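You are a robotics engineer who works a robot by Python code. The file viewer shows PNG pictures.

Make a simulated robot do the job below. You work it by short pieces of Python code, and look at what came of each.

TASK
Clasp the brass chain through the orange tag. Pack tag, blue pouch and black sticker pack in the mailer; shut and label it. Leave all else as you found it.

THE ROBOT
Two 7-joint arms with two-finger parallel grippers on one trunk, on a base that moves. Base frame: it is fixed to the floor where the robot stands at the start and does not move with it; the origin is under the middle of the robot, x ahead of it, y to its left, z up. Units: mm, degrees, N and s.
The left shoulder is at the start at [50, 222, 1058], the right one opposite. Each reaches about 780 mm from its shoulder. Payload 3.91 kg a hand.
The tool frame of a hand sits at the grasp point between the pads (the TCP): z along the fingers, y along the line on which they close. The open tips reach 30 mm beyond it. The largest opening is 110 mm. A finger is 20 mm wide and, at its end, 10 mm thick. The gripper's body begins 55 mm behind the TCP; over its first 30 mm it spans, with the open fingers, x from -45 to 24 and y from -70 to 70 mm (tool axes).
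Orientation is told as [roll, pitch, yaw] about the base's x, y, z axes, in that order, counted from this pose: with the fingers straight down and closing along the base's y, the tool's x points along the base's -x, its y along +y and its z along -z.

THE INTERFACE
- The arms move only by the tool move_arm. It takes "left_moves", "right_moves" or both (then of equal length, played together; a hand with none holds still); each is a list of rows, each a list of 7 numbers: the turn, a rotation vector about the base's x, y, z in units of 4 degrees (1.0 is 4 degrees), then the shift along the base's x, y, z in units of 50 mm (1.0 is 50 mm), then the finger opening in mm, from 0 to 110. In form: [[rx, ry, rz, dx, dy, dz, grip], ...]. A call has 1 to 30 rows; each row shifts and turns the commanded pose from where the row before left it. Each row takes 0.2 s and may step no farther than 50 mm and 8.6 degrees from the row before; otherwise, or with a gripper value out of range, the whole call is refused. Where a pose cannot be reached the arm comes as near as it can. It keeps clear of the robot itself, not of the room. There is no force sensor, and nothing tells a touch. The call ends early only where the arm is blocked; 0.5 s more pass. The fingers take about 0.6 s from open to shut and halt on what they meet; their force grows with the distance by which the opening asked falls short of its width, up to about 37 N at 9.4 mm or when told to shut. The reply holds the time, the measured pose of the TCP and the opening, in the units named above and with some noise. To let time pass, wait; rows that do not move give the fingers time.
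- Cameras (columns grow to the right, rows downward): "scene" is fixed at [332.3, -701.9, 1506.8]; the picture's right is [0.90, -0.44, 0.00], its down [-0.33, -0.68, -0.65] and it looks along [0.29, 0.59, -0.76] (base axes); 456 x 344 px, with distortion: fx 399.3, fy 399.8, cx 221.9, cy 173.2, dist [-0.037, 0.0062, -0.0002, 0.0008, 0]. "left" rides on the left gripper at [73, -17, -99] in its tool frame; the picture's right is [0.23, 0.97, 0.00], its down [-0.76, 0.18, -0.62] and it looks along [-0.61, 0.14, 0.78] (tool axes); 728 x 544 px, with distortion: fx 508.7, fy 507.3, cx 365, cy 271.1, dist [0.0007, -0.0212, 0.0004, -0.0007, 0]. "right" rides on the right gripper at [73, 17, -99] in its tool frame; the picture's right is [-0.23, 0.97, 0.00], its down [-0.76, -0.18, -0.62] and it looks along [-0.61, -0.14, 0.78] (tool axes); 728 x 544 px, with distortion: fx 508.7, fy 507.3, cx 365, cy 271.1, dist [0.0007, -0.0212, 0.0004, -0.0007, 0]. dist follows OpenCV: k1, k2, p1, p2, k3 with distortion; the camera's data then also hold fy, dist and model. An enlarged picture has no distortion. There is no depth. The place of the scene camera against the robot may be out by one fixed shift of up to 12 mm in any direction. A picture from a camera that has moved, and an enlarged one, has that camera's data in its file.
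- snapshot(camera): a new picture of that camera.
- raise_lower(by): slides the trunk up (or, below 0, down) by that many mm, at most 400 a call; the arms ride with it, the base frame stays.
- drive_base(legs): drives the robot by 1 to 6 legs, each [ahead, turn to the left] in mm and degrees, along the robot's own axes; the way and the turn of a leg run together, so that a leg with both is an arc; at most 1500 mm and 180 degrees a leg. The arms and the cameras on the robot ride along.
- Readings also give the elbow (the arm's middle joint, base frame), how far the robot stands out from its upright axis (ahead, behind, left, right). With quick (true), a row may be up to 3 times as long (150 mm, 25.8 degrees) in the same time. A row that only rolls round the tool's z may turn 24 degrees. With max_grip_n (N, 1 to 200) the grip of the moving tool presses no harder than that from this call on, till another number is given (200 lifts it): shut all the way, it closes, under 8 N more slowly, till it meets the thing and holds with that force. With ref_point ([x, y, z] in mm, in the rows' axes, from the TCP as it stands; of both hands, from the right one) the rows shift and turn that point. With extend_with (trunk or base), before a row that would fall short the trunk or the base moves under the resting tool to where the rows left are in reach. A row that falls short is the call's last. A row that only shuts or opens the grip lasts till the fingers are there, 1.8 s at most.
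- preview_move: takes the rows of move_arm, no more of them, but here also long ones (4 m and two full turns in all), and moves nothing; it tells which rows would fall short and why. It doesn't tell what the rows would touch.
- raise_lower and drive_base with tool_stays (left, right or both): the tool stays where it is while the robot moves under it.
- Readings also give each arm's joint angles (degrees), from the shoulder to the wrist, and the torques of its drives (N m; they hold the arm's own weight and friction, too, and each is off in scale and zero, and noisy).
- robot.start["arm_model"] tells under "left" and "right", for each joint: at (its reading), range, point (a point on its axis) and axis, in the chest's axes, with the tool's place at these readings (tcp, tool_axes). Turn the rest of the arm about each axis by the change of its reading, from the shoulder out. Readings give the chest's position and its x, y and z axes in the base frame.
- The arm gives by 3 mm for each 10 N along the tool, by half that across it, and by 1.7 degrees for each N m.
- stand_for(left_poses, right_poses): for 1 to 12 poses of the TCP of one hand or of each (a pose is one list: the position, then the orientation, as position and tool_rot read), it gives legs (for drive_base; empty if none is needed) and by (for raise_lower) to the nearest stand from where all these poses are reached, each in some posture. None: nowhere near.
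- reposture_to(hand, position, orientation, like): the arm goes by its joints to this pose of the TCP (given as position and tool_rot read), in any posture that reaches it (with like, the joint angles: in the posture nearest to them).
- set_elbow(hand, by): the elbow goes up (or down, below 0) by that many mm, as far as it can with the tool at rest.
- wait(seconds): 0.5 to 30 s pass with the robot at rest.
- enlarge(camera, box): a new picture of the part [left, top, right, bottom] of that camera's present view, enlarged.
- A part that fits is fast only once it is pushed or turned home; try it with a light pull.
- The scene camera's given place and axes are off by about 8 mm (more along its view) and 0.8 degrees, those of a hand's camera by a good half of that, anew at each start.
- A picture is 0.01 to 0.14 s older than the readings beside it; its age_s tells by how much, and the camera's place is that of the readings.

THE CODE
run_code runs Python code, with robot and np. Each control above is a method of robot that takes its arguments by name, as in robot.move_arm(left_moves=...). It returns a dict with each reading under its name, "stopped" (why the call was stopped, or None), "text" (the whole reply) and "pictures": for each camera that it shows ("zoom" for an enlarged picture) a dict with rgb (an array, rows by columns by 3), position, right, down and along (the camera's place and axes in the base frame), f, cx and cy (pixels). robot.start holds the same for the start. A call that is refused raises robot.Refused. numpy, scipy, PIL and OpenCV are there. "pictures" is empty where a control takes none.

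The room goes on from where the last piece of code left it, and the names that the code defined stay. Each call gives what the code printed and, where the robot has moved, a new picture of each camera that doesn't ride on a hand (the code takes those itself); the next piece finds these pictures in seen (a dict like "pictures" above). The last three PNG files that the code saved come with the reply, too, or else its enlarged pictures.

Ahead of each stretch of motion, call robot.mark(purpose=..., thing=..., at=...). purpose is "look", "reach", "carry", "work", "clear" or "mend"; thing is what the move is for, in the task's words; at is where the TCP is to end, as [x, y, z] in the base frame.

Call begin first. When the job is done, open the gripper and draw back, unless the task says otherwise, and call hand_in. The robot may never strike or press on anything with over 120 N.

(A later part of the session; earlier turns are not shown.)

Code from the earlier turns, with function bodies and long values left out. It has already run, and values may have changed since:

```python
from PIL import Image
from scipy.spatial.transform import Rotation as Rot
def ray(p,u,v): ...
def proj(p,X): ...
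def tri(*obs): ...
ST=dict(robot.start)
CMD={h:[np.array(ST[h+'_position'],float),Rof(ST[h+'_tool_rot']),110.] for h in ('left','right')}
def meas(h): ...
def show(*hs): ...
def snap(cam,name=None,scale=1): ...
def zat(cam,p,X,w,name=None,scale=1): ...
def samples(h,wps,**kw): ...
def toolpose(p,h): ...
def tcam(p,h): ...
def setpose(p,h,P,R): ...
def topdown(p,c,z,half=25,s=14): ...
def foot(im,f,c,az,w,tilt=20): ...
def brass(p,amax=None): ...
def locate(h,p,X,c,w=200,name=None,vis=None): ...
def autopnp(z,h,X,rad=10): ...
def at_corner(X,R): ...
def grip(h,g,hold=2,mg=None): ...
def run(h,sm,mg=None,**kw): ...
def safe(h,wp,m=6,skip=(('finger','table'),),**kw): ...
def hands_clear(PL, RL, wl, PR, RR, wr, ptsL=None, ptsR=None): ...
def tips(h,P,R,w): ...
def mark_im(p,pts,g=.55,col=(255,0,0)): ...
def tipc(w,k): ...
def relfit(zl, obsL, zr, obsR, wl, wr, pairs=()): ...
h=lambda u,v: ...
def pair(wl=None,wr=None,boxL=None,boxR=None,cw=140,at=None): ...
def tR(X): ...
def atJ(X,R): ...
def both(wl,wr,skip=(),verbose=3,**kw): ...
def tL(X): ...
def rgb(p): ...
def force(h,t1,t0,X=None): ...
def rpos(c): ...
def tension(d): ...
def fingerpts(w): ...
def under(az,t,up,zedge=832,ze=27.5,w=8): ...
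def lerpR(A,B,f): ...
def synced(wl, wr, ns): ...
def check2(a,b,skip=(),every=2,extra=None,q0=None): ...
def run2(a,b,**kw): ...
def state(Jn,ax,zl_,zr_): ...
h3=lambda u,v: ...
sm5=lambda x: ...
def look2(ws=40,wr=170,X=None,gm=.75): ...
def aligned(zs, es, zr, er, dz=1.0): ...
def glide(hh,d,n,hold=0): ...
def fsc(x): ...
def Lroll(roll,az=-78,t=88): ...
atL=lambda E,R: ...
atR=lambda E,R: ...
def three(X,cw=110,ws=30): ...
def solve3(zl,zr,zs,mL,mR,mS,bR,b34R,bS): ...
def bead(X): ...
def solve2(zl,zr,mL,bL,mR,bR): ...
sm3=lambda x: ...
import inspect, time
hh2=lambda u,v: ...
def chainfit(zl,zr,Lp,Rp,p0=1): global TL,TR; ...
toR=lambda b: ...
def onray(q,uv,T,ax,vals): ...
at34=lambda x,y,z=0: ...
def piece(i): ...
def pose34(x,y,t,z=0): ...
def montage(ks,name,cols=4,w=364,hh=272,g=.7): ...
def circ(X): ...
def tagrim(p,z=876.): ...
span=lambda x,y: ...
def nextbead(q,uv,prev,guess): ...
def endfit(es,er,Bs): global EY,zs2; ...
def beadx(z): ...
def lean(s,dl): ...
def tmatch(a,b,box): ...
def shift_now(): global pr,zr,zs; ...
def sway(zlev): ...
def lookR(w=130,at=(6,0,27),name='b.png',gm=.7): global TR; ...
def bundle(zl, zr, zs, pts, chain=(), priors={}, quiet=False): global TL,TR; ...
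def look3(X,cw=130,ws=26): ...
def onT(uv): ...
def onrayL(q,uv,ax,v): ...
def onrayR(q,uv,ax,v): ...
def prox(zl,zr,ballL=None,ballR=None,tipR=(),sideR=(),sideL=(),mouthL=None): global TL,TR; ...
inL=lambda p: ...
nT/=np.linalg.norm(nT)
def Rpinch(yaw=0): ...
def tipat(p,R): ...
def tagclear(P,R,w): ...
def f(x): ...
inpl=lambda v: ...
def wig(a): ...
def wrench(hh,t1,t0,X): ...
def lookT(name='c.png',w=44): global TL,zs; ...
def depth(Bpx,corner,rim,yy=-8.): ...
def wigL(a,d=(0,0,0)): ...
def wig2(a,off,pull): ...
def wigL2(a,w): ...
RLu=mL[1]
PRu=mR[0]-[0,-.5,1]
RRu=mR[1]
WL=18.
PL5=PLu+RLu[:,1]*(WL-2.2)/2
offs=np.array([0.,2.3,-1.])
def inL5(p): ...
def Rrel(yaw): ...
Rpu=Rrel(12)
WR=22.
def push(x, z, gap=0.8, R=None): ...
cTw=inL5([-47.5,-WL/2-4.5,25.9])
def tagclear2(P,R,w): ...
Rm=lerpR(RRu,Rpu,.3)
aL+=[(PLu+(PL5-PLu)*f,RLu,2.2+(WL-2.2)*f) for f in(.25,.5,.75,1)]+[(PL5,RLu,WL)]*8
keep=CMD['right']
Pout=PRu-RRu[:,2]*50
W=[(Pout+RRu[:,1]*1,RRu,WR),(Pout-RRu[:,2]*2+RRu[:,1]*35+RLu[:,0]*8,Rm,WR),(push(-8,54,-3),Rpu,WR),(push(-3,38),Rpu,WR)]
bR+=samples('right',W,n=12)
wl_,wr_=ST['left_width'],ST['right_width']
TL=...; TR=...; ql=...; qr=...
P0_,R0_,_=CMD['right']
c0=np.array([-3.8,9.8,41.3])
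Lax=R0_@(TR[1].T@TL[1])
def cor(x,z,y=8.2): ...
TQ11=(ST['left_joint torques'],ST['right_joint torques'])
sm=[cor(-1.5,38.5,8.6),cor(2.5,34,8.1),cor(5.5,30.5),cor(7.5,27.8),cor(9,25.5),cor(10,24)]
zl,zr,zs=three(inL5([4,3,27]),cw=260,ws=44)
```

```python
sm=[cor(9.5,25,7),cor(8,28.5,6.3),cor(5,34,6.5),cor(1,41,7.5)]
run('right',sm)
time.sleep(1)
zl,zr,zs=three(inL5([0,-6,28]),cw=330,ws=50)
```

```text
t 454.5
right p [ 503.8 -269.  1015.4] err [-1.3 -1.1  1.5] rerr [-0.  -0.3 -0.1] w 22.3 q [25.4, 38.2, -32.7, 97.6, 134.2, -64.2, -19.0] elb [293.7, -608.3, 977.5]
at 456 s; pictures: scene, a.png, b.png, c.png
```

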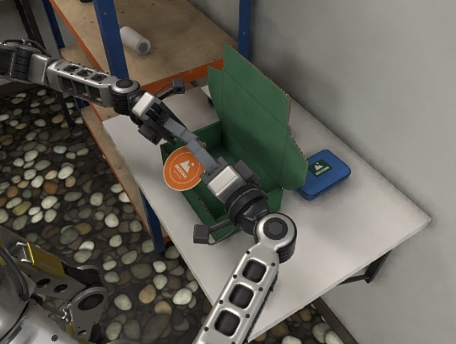

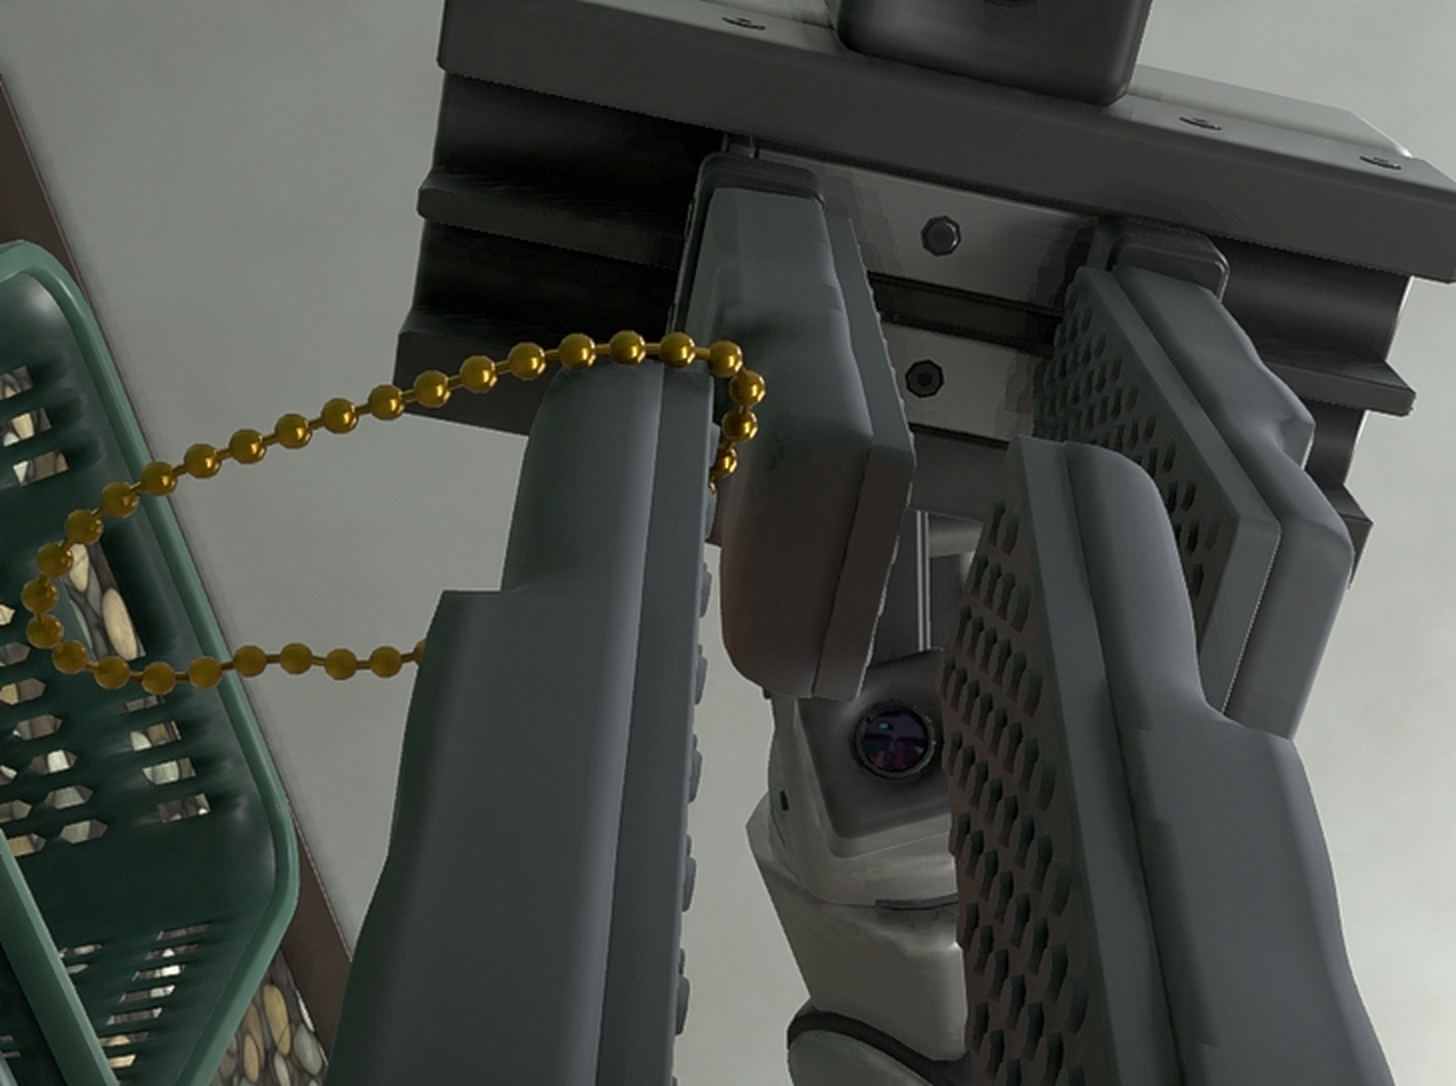

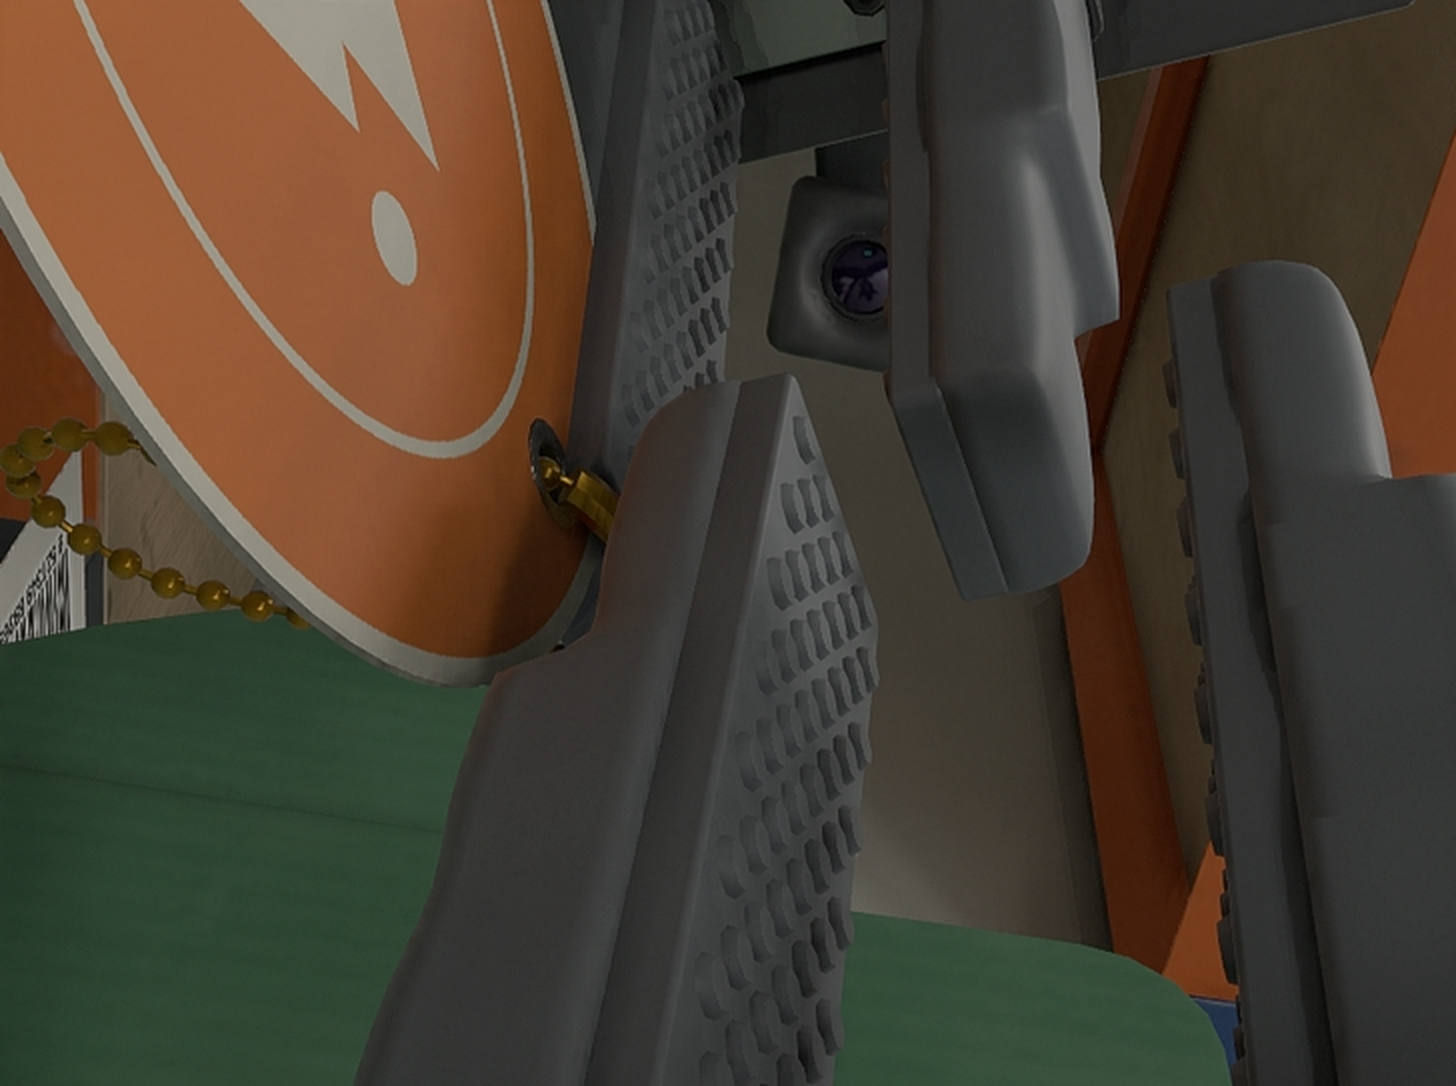

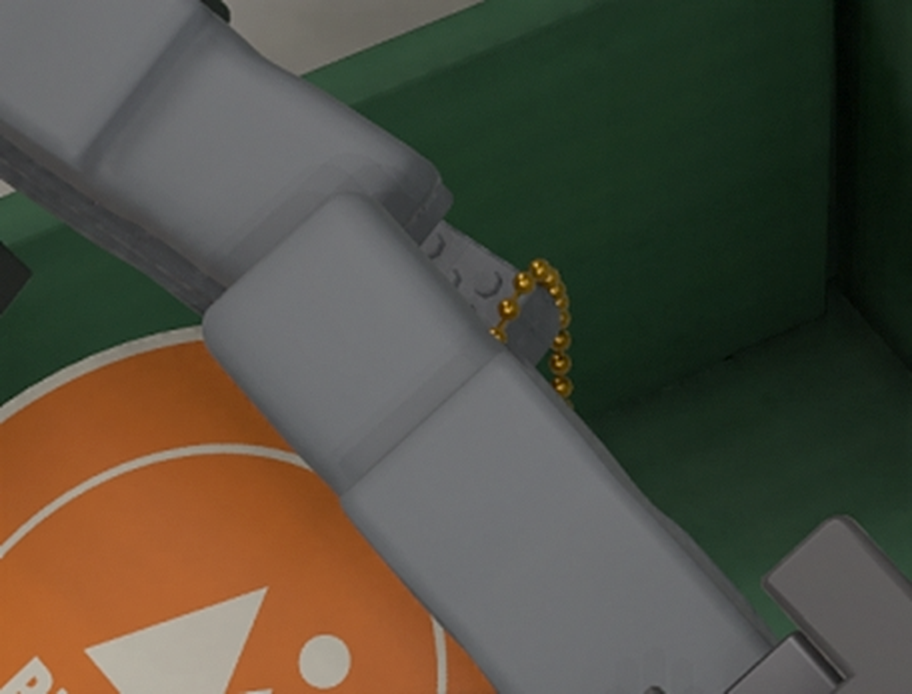

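```python
Rq=Rrel(24);off2=np.array([0.3,0.3,-1.2])
def tagpose(back,up=0.,R=None): 
    R=Rq if R is None else R
    return cTw+off2-R[:,2]*(30+back)+R[:,1]*up
Rm=lerpR(Rpu,Rq,.6)
W=[(tagpose(52,33,Rm)+RLu[:,0]*10,Rm,24),(tagpose(56,2),Rq,28),(tagpose(34),Rq,28)]
sm=samples('right',W,n=9);print([tagclear2(*y) for y in sm])
check2([(PL5+offs,RLu,WL)]*len(sm),sm,skip=('tag',),every=4)
robot.mark(purpose='mend',thing='orange tag',at=list(map(float,sm[-1][0])))
run('right',sm)
pr=snap('right');TR=toolpose(pr,'right')
zr=zat('right',pr,TR[0]+TR[1]@np.array([12,0,62.]),380)
Image.fromarray(zr['rgb']).resize((1456,1086),Image.LANCZOS).save('b.png');TR=toolpose(zr,'right')
zs=lookT()
```

```text
[3.6, 3.9, 4.8, 4.4, 2.7, 1.9, 10.3, 13.4, 12.8]
0 [ 35.  43. -61. 111. 146. -17. 148.] [ 24.  39. -32.  98. 135. -64. -20.] (44, 'body', 'box') (61, 'body', 'box') (11.7, 'ltipA', 'rtipB') miss 0.0 
4 [ 35.  43. -61. 111. 146. -17. 148.] [ 10.  43. -24. 102. 140. -62. -28.] (44, 'body', 'box') (57, 'body', 'box') (56.8, 'ltipA', 'rtipA') miss 0.0 
8 [ 35.  43. -61. 111. 146. -17. 148.] [  6.  40. -25. 101. 139. -59. -33.] (44, 'body', 'box') (37, 'body', 'box') (52.4, 'ltipA', 'rtipA') miss 0.0 
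t 458.2
right p [ 475.6 -301.8  960.8] err [-0.4 -0.4  1.4] rerr [0.1 0.  0. ] w 28.1 q [5.8, 40.0, -24.6, 101.1, 139.4, -59.0, -32.8] elb [216.4, -627.5, 958.5]
at 458 s; pictures: scene, b.png, c.png
```

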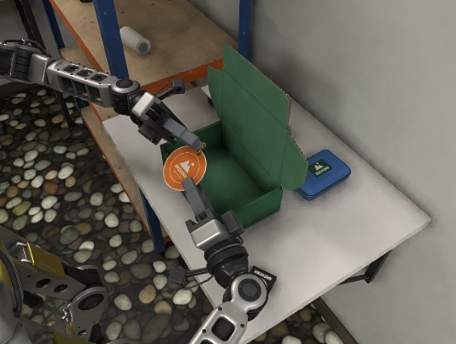

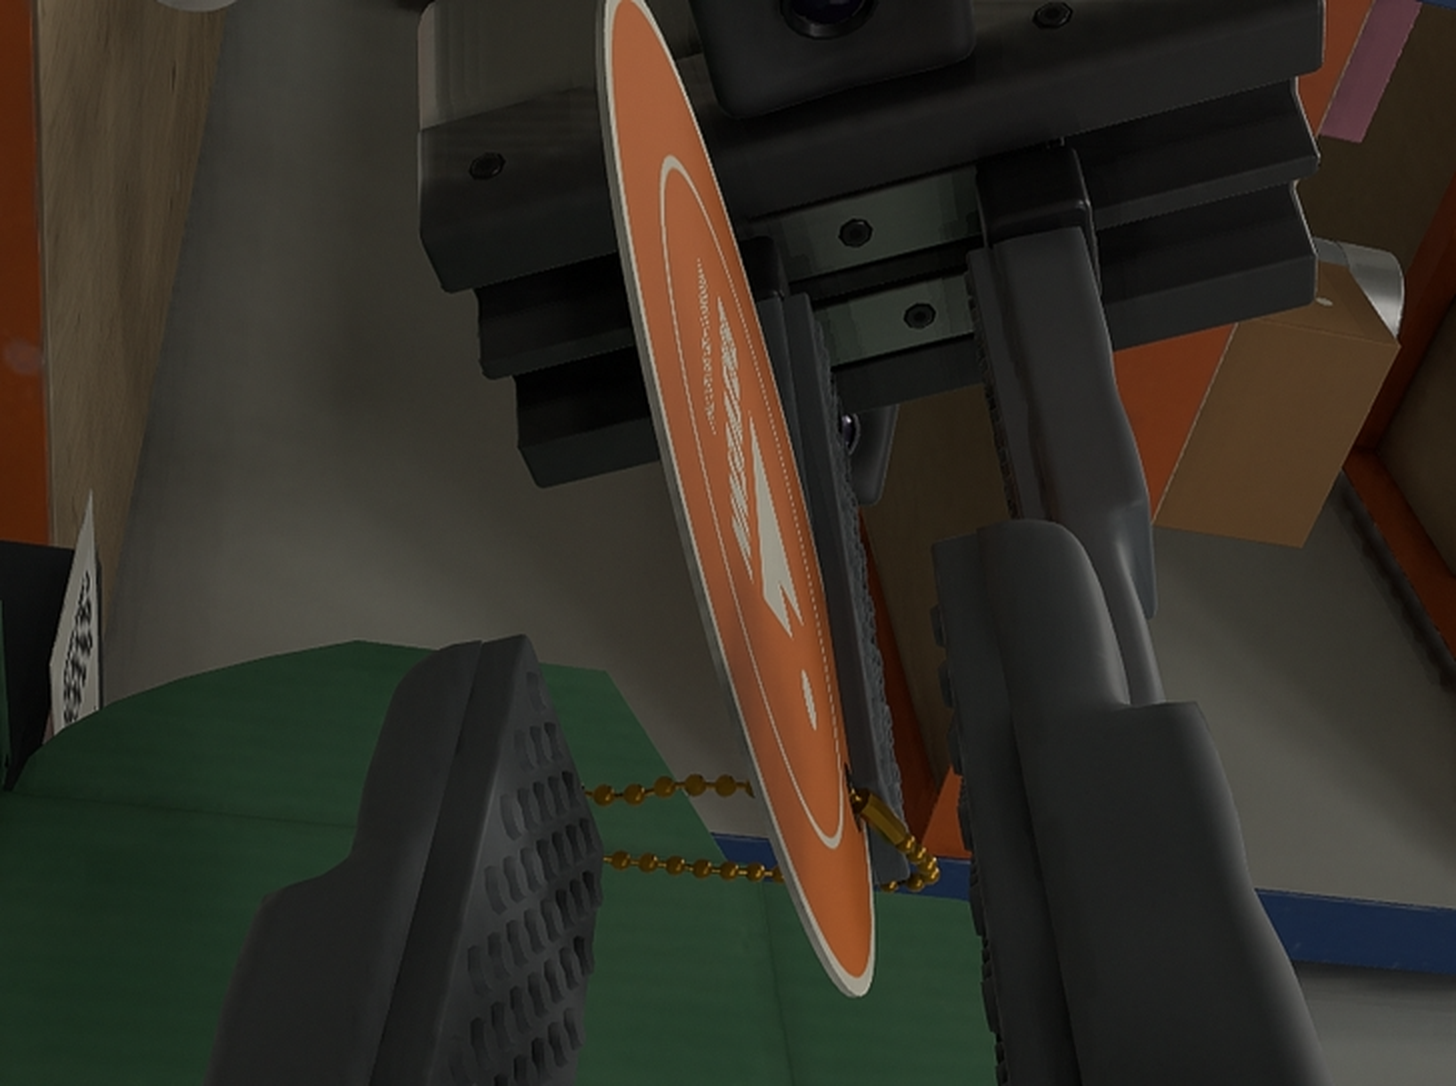

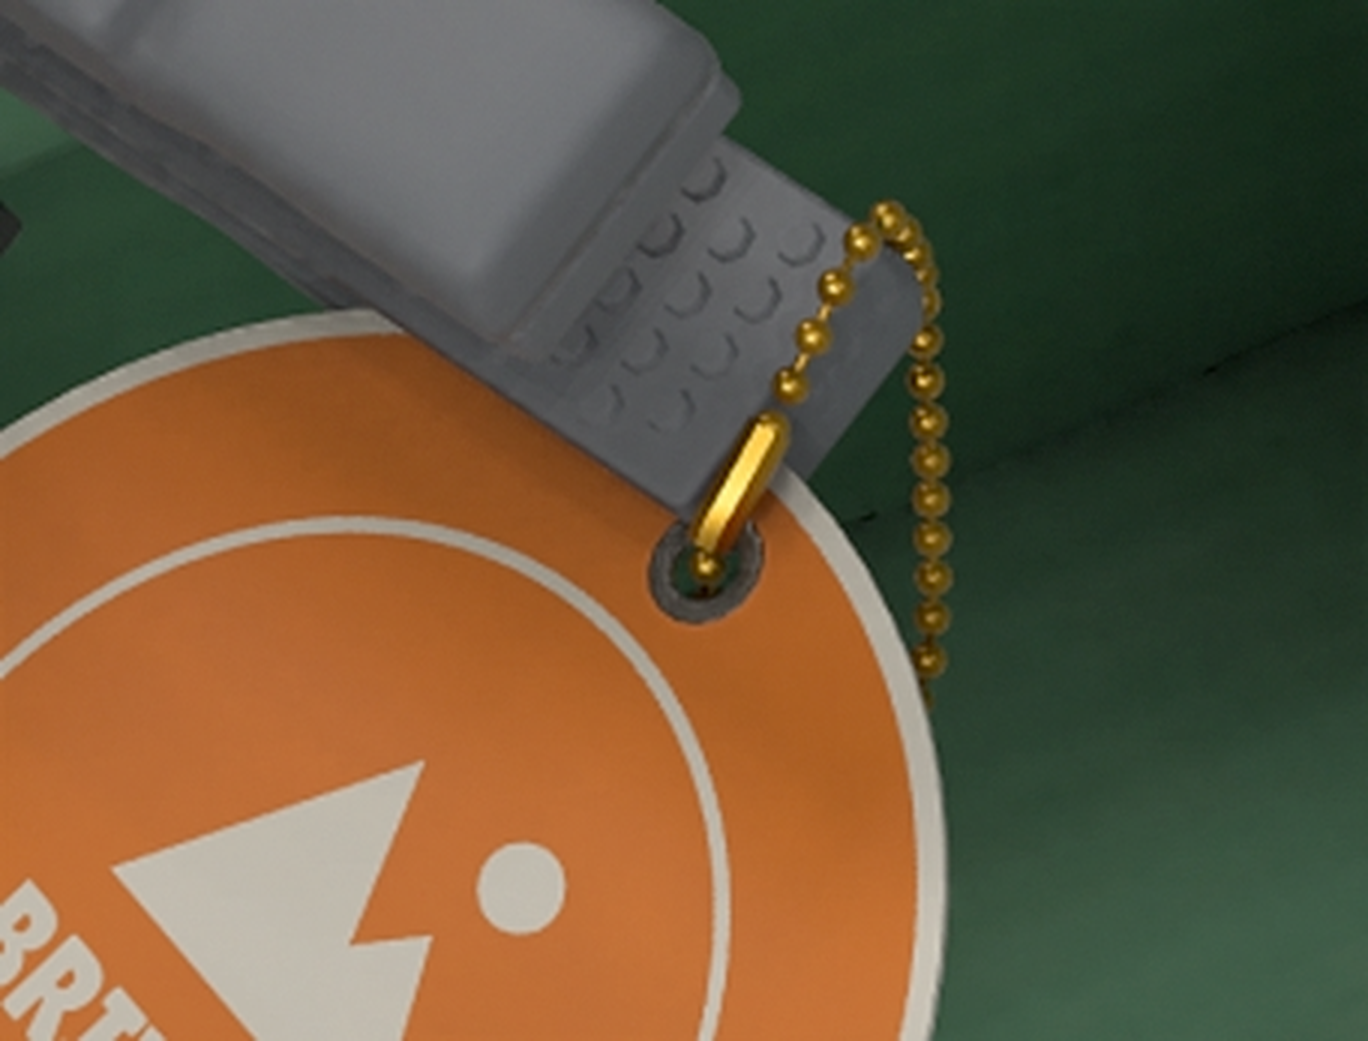

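```python
zl,zr,zs=three(cTw,150,130)
print(meas('left'),meas('right'))
print(CMD)
```

```text
(array([ 502.5, -200. , 1004.3]), array([[ 0.8, -0.4,  0.3],
       [ 0.3, -0.1, -0.9],
       [ 0.5,  0.9,  0. ]])) (array([ 475.6, -301.8,  960.8]), array([[-0.9, -0.4,  0. ],
       [ 0.1, -0.1,  1. ],
       [-0.4,  0.9,  0.1]]))
{'left': [array([ 501.9, -202.6, 1003.4]), array([[ 0.8, -0.4,  0.3],
       [ 0.3, -0.1, -0.9],
       [ 0.5,  0.9,  0. ]]), 18.0], 'right': [array([ 476. , -301.4,  959.4]), array([[-0.9, -0.4,  0. ],
       [ 0.1, -0.1,  1. ],
       [-0.4,  0.9,  0.1]]), 28.0]}
at 458 s; pictures: a.png, b.png, c.png
```

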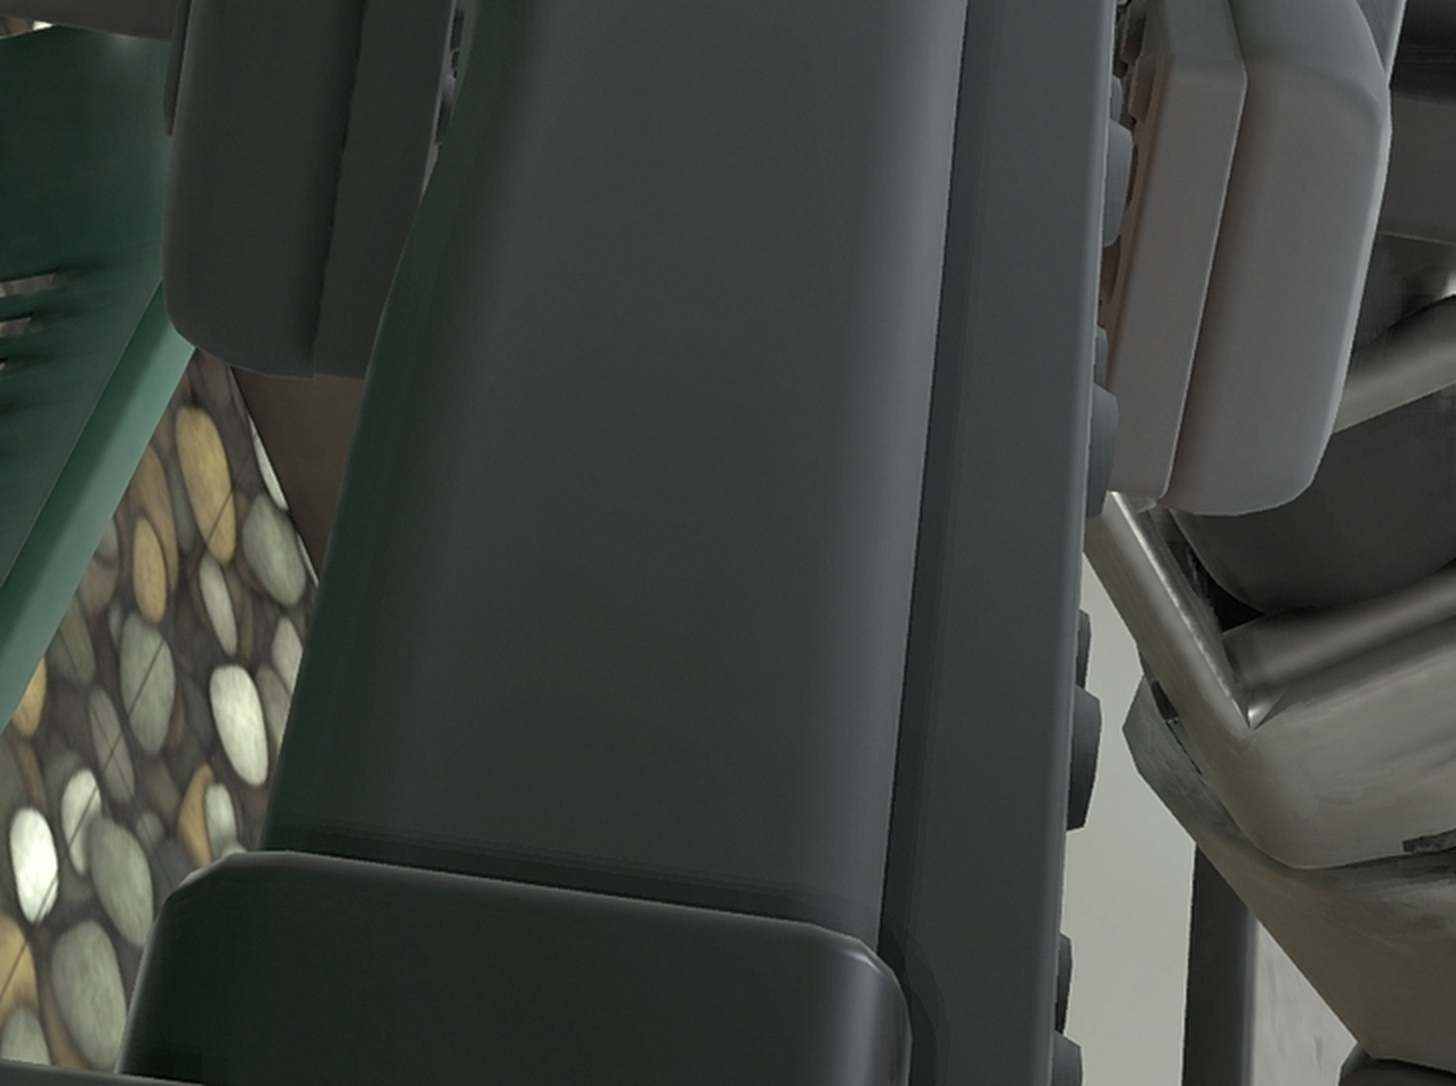

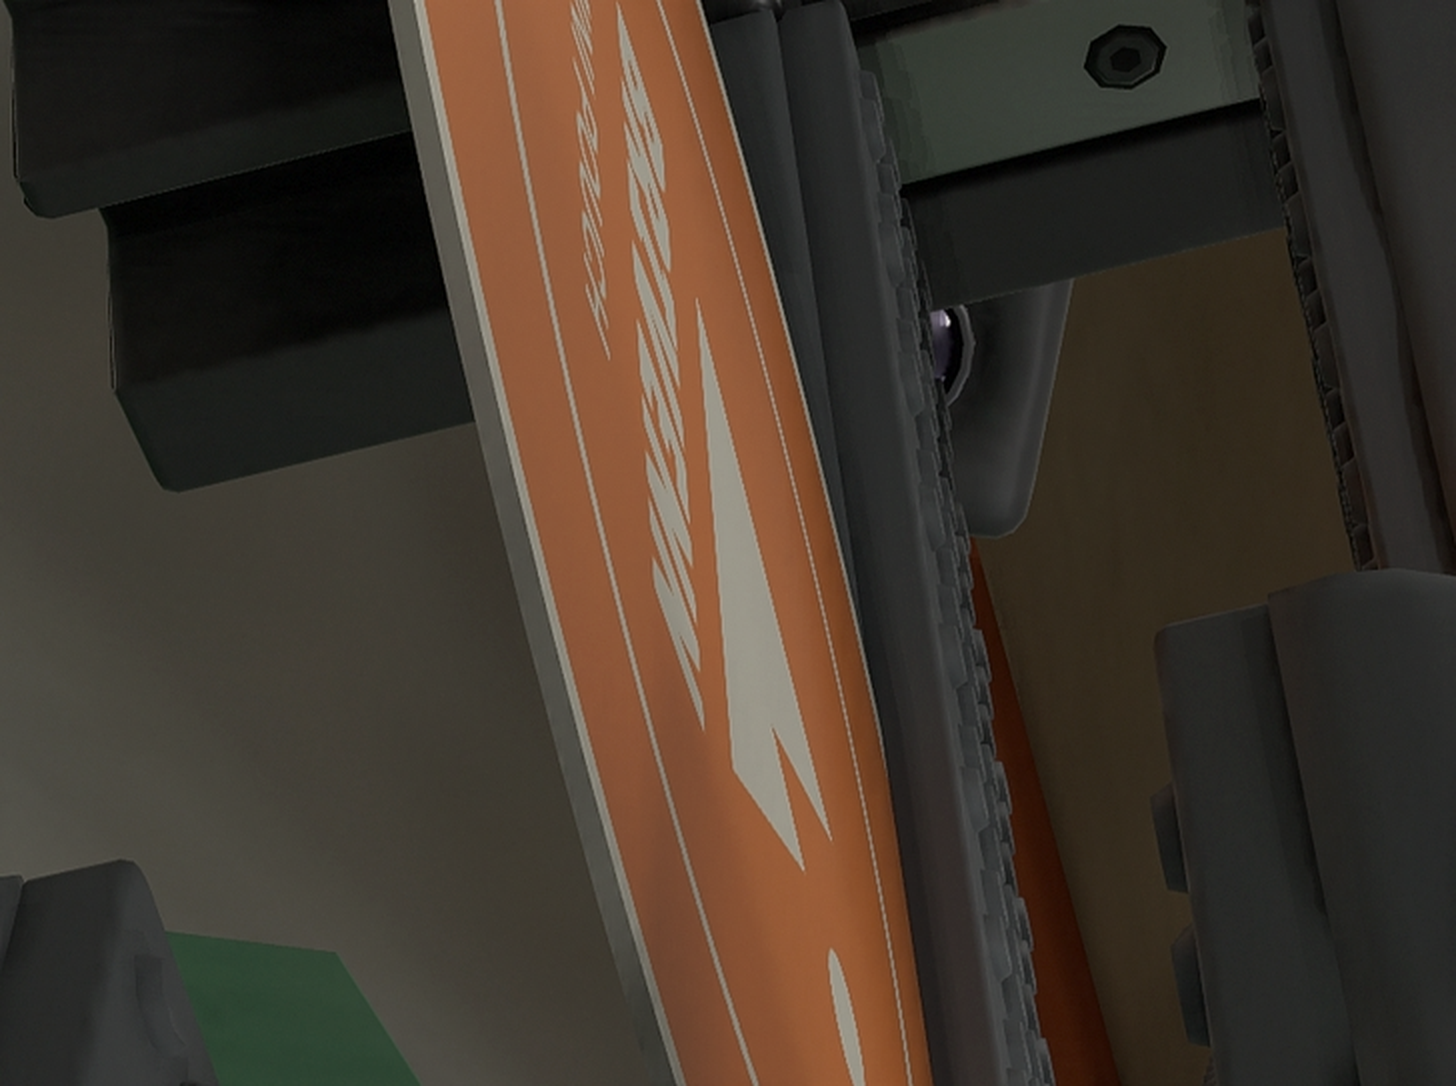

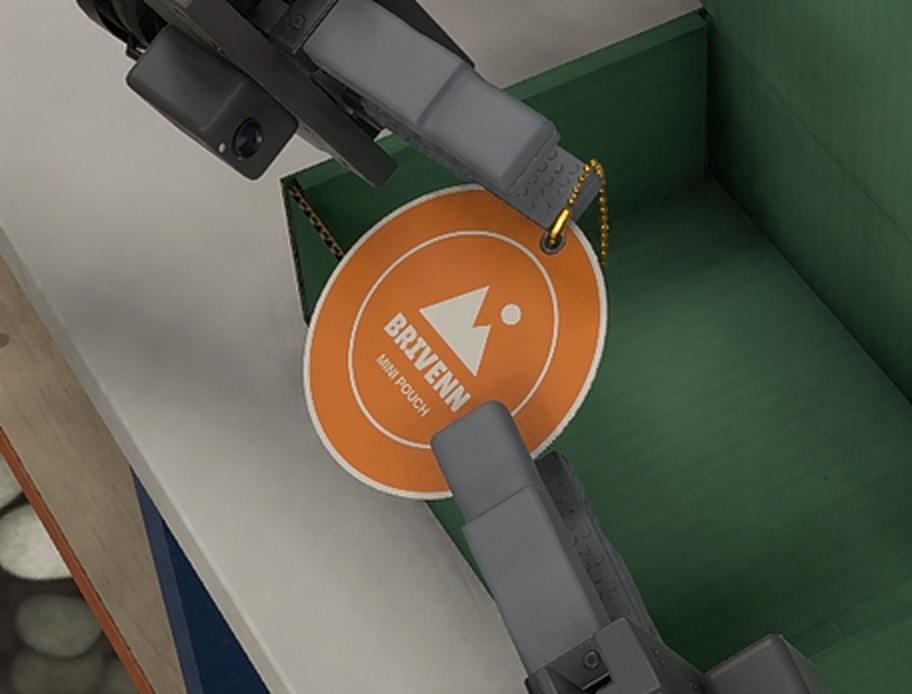

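```python
pr=snap('right');TR=toolpose(pr,'right');pl=snap('left');TL=toolpose(pl,'left')
zr=zat('right',pr,cTw+Rq[:,2]*-5,330)
Image.fromarray(np.uint8(255*(zr['rgb']/255.)**.8)).resize((zr['rgb'].shape[1]*2,zr['rgb'].shape[0]*2),Image.LANCZOS).save('b.png')
print(tR(cTw),nT@TR[1],TR,TL)
print(off2,offs,ST['right_width'],ST['left_width'])
```

```text
[-0.1 -0.1 65.9] [-0.  1.  0.] (array([ 475.5, -303.5,  960. ]), array([[-0.9, -0.4,  0. ],
       [ 0.1, -0.1,  1. ],
       [-0.4,  0.9,  0.2]])) (array([ 502.1, -202.3, 1003.7]), array([[ 0.8, -0.4,  0.3],
       [ 0.3, -0.1, -0.9],
       [ 0.5,  0.9,  0. ]]))
[ 0.3  0.3 -1.2] [ 0.   2.3 -1. ] 28.1 18.3
at 458 s; pictures: b.png
```

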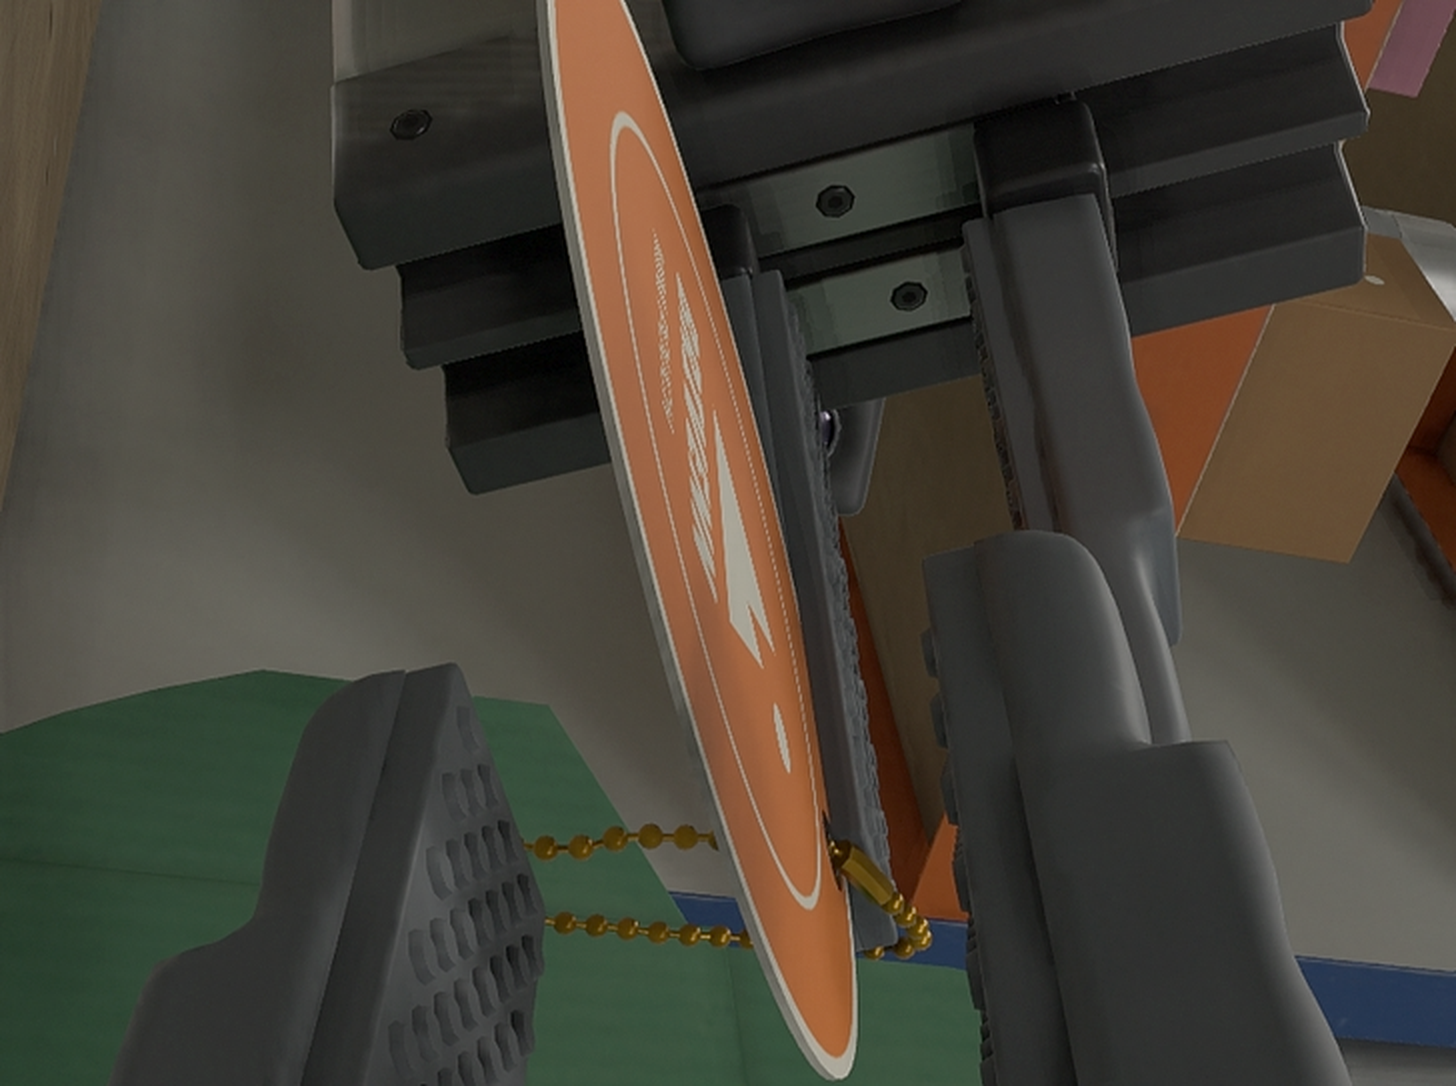

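```python
uv=[(548,20),(564,160),(594,330),(630,480),(670,630),(724,810),(783,985),(822,1068),(840,1078),(856,1040),(851,930),(790,560),(745,370),(703,210),(660,85),(632,12)]
rays=[ray(zr,*h(*u)) for u in uv];rays=[(tR(o),d@TR[1]) for o,d in rays]
def res(x):
    c=x[:3];Rr=Rot.from_rotvec([x[3],0,x[4]]).as_matrix()
    th=np.linspace(0,2*np.pi,3000);C=c+44*(np.outer(np.cos(th),Rr[:,0])+np.outer(np.sin(th),Rr[:,2]))
    out=[]
    for o,d in rays:
        d=d/np.linalg.norm(d);Y=C-o;out.append(np.linalg.norm(Y-np.outer(Y@d,d),axis=1).min())
    return np.r_[out,(x[0]-0)*.05,(x[2]-65.9)*.1]
from scipy.optimize import minimize
s=minimize(lambda x:(res(x*[1,1,1,.02,.02])**2).sum(),[0,.5,65.9,0,0],method='Nelder-Mead',options=dict(maxiter=3000,xatol=.01,fatol=1e-4,initial_simplex=np.array([0,.5,65.9,0,0])+np.vstack([np.zeros(5),np.eye(5)*1.5])))
x=s.x*[1,1,1,.02,.02];print(x[:3].round(2),np.degrees(x[3:]).round(2),res(x).round(2))
# pad tips
for u in [(457,663),(924,559)]: print(onrayR(zr,u,2,30.),onrayR(zr,u,0,9.73))
```

```text
[ 0.2  0.1 64.8] [-0.2 -1.3] [ 0.   0.1  0.2  0.   0.1  0.3  0.1  0.2  0.   0.1  0.2  0.1  0.1  0.2
  0.1  0.2  0.  -0.1]
[  9.5 -15.   30. ] [  9.7 -14.9  29.6]
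[ 9.5 15.1 30. ] [ 9.7 15.1 29.6]
at 458 s; pictures: none, as the robot has not moved
```

```python
P0,R0,_=CMD['right']
Rp=R0@Rot.from_euler('z',-1.0,degrees=True).as_matrix()
Pp=P0+R0@np.array([0.,-.45,64.8-31])
PvL=inL5([-8,-13.6,25]);  # pivot in measured space
pvL=np.array([-8,-13.6,25.])
# pivot in right tool coordinates after the pinch
cR=np.array([.2,0,31.]);pvR=cR+Rp.T@(PvL-cTw);print(pvR)
def WL(a,d=(0,0)):
    R=Rot.from_rotvec(nT*np.radians(a)).as_matrix()@RLu
    return (PL5+RLu@pvL-R@pvL+R@np.array([d[0],0,d[1]]),R,18.)
def WR(a,dw=np.zeros(3)):
    R=Rot.from_rotvec(nT*np.radians(a)).as_matrix()@Rp
    return (Pp+Rp@pvR-R@pvR+dw,R,0.)
print(nT,RLu[:,1])
a,b=synced([WL(0),WL(-6),WL(-12)],[(Pp,Rp,0.),WR(13.5),WR(27)],[3,4,4])
check2(a,b,skip=('tag',),every=1)
```

```text
[-35.5  -0.7  47.9]
[-0.4 -0.1  0.9] [-0.4 -0.1  0.9]
0 [ 35.  43. -62. 111. 146. -17. 148.] [  7.  39. -26. 101. 138. -58. -32.] (45, 'body', 'box') (32, 'body', 'box') (45.4, 'ltipA', 'rtipA') miss 0.0 
1 [ 35.  43. -62. 111. 146. -17. 148.] [  8.  38. -27. 102. 137. -56. -32.] (45, 'body', 'box') (24, 'body', 'box') (36.0, 'ltipB', 'rtipB') miss 0.0 
2 [ 35.  43. -62. 111. 146. -17. 148.] [  9.  37. -28. 102. 136. -55. -32.] (45, 'body', 'box') (21, 'body', 'box') (29.7, 'ltipB', 'rtipB') miss 0.0 
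3 [ 37.  43. -63. 110. 146. -18. 149.] [ 11.  37. -30. 100. 135. -57. -30.] (45, 'body', 'box') (18, 'body', 'box') (27.6, 'ltipB', 'rtipB') miss 0.0 
4 [ 39.  43. -64. 110. 146. -19. 150.] [ 15.  38. -31.  98. 135. -61. -29.] (46, 'body', 'box') (16, 'body', 'box') (26.8, 'ltipB', 'rtipB') miss 0.0 
5 [ 40.  43. -65. 109. 146. -21. 151.] [ 18.  38. -32.  96. 135. -64. -28.] (47, 'body', 'box') (17, 'body', 'box') (26.3, 'ltipB', 'rtipA') miss 0.0 
6 [ 42.  43. -65. 108. 146. -23. 152.] [ 21.  38. -34.  94. 134. -68. -27.] (46, 'cam', 'lid') (21, 'body', 'box') (25.7, 'ltipB', 'rtipB') miss 0.0 
7 [ 43.  43. -66. 107. 146. -24. 153.] [ 25.  37. -35.  91. 134. -72. -26.] (42, 'cam', 'lid') (25, 'body', 'box') (25.0, 'ltipB', 'rtipB') miss 0.0 
8 [ 45.  43. -67. 106. 146. -26. 153.] [ 28.  37. -37.  89. 133. -76. -25.] (38, 'cam', 'lid') (29, 'body', 'box') (24.5, 'ltipB', 'rtipA') miss 0.0 
9 [ 46.  43. -68. 105. 145. -28. 154.] [ 31.  36. -38.  86. 132. -80. -24.] (35, 'cam', 'lid') (33, 'body', 'box') (24.2, 'ltipB', 'rtipA') miss 0.0 
10 [ 47.  43. -68. 105. 145. -29. 155.] [ 33.  35. -39.  85. 132. -81. -24.] (33, 'cam', 'lid') (34, 'body', 'box') (24.2, 'ltipB', 'rtipA') miss 0.0
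at 458 s; pictures: none, as the robot has not moved
```

```python
robot.mark(purpose='mend',thing='orange tag',at=[float(v) for v in Pp])
sm=samples('right',[(Pp,Rp,10.)],n=5)
sm+=[(Pp,Rp,0.)]*3
run('right',sm)
tqs=[]
for i in range(1):
    pass
tq0={hh:np.array(ST[hh+'_drive torques']) if hh+'_drive torques' in ST else None for hh in ('left','right')}
print([k for k in ST.keys()])
zs=lookT('c.png',110)
print(meas('left')[0]-CMD['left'][0],meas('right')[0]-CMD['right'][0],ST['right_width'])
```

```text
t 460.4
right p [ 476.4 -269.2  965.5] err [-0.7 -1.3  1.6] rerr [ 0.3 -0.3 -0. ] w 0.0 q [8.6, 36.8, -28.4, 102.2, 136.1, -54.5, -32.2] elb [226.7, -610.1, 945.8]
['stopped', 'text', 't', 'left_position', 'left_tool_rot', 'left_width', 'left_joint angles', 'left_joint torques', 'left_elbow', 'right_position', 'right_tool_rot', 'right_width', 'right_joint angles', 'right_joint torques', 'right_elbow', 'trunk travel left (down, up)', 'robot x, y, heading', 'stands out', 'chest position', 'chest axes', 'pictures', 'arm_model', "right joints allow a turn about the tool's z of", "left joints allow a turn about the tool's z of"]
[0.7 2.5 0.8] [-0.7 -1.3  1.6] 0.0
at 460 s; pictures: scene, c.png
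```

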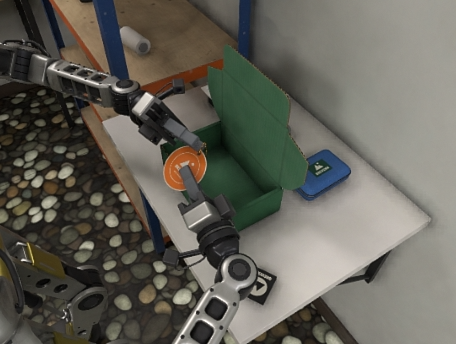

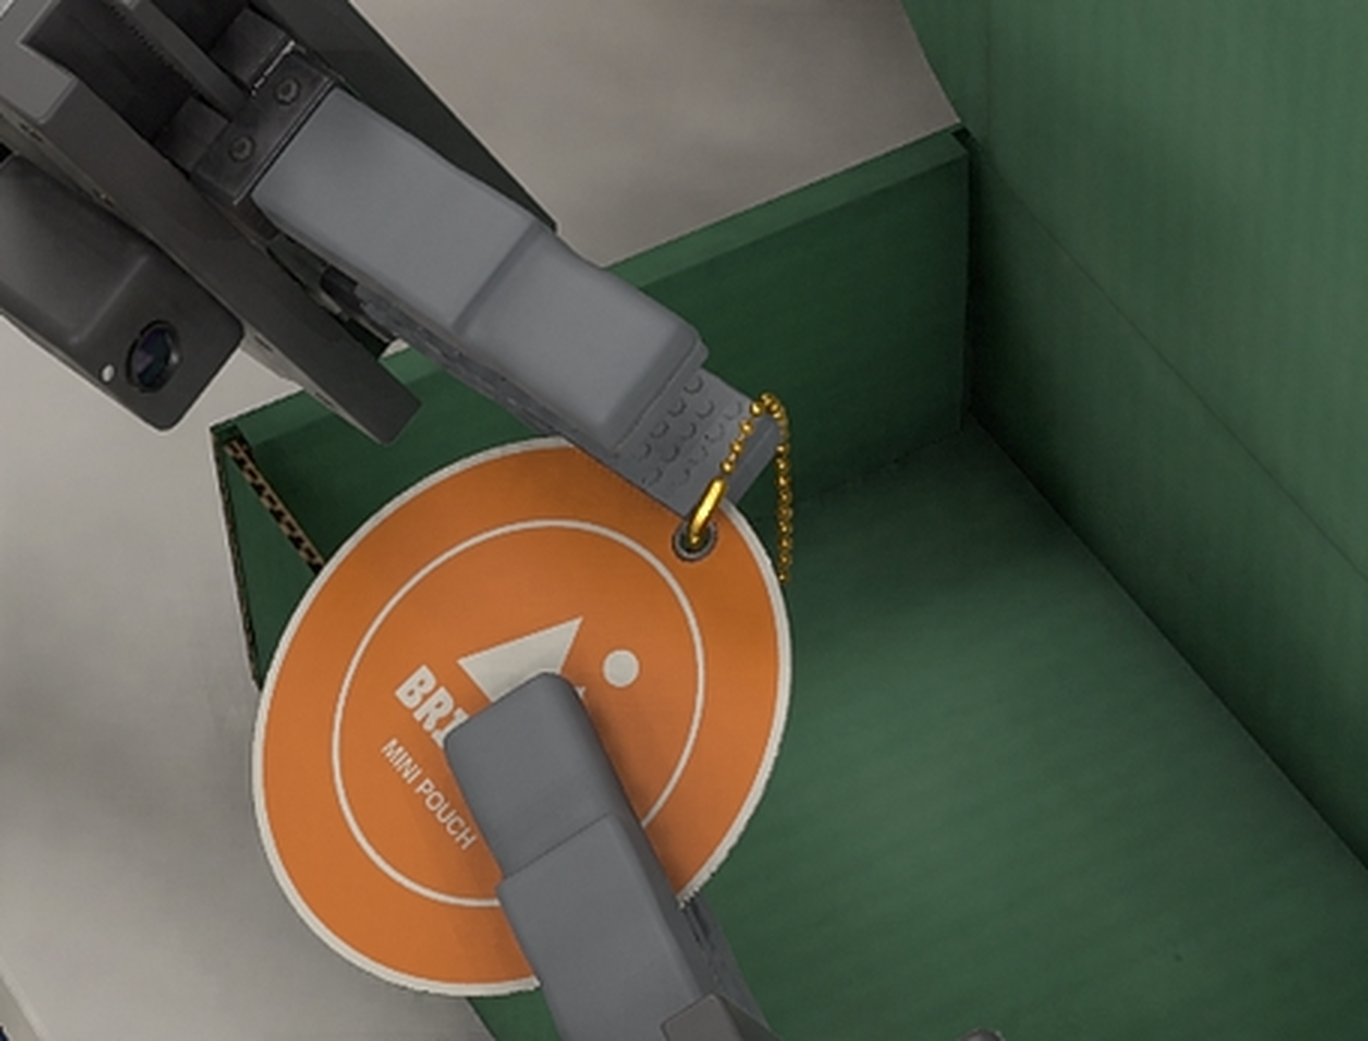

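```python
tq0={hh:np.array(ST[hh+'_joint torques']) for hh in ('left','right')}
def pair_at(aL,aR,dirdeg,pull,sh=.55):
    # dirdeg: pull direction in the left tool frame, from -x toward +z
    d=np.array([-np.cos(np.radians(dirdeg)),np.sin(np.radians(dirdeg))])
    l=WL(aL,-d*pull*sh);dw=l[1]@np.array([d[0],0,d[1]])*pull*(1-sh)
    return l,WR(aR,dw)
w=[pair_at(0,1,22,22),pair_at(-6,14,32,23),pair_at(-12,27,42,24)]
a,b=synced([x[0] for x in w],[x[1] for x in w],[3,4,4])
check2(a,b,skip=('tag',),every=3)
robot.mark(purpose='mend',thing='orange tag',at=[float(v) for v in b[-1][0]])
run2(a,b)
for hh in('left','right'): print(hh,wrench(hh,ST[hh+'_joint torques'],tq0[hh],PvL))
zs=lookT('c.png',70)
```

```text
0 [ 36.  43. -61. 111. 146. -17. 148.] [  9.  37. -29. 102. 136. -55. -32.] (46, 'body', 'box') (21, 'body', 'box') (32.4, 'ltipB', 'rtipB') miss 0.0 
3 [ 38.  43. -62. 109. 147. -20. 149.] [ 11.  38. -29. 101. 136. -58. -31.] (49, 'body', 'box') (22, 'body', 'box') (48.7, 'ltipB', 'rtipA') miss 0.0 
6 [ 42.  44. -64. 107. 146. -25. 152.] [ 20.  39. -34.  94. 135. -69. -28.] (37, 'cam', 'lid') (23, 'body', 'box') (48.4, 'ltipB', 'rtipA') miss 0.0 
9 [ 47.  43. -67. 104. 146. -30. 155.] [ 30.  37. -38.  87. 133. -80. -25.] (26, 'cam', 'lid') (34, 'body', 'box') (48.0, 'ltipB', 'rtipB') miss 0.0 
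10 [ 47.  43. -67. 103. 146. -31. 155.] [ 31.  37. -39.  86. 133. -82. -25.] (25, 'cam', 'lid') (36, 'body', 'box') (48.2, 'ltipB', 'rtipA') miss 0.0 
t 463.1
left p [ 507.6 -200.6 1008.3] err [-6.4 -7.4 -2.4] rerr [-0.4  0.7 -1. ] w 18.7 q [46.6, 42.6, -67.1, 103.9, 145.5, -31.0, 155.3] elb [284.9, 200.8, 1032.1]
right p [ 494.7 -283.9  974.8] err [0.8 5.1 5.4] rerr [ 0.7 -0.4 -0.9] w 0.0 q [30.8, 36.2, -37.4, 86.8, 132.2, -80.6, -24.2] elb [311.9, -597.2, 980.8]
left (array([ 18.4,  -1.2, -14.6]), array([-0.8, -1.1, -0.1]))
right (array([ 2.9, -8.2, 16.4]), array([ 1.9,  3.8, -0.2]))
at 463 s; pictures: scene, c.png
```

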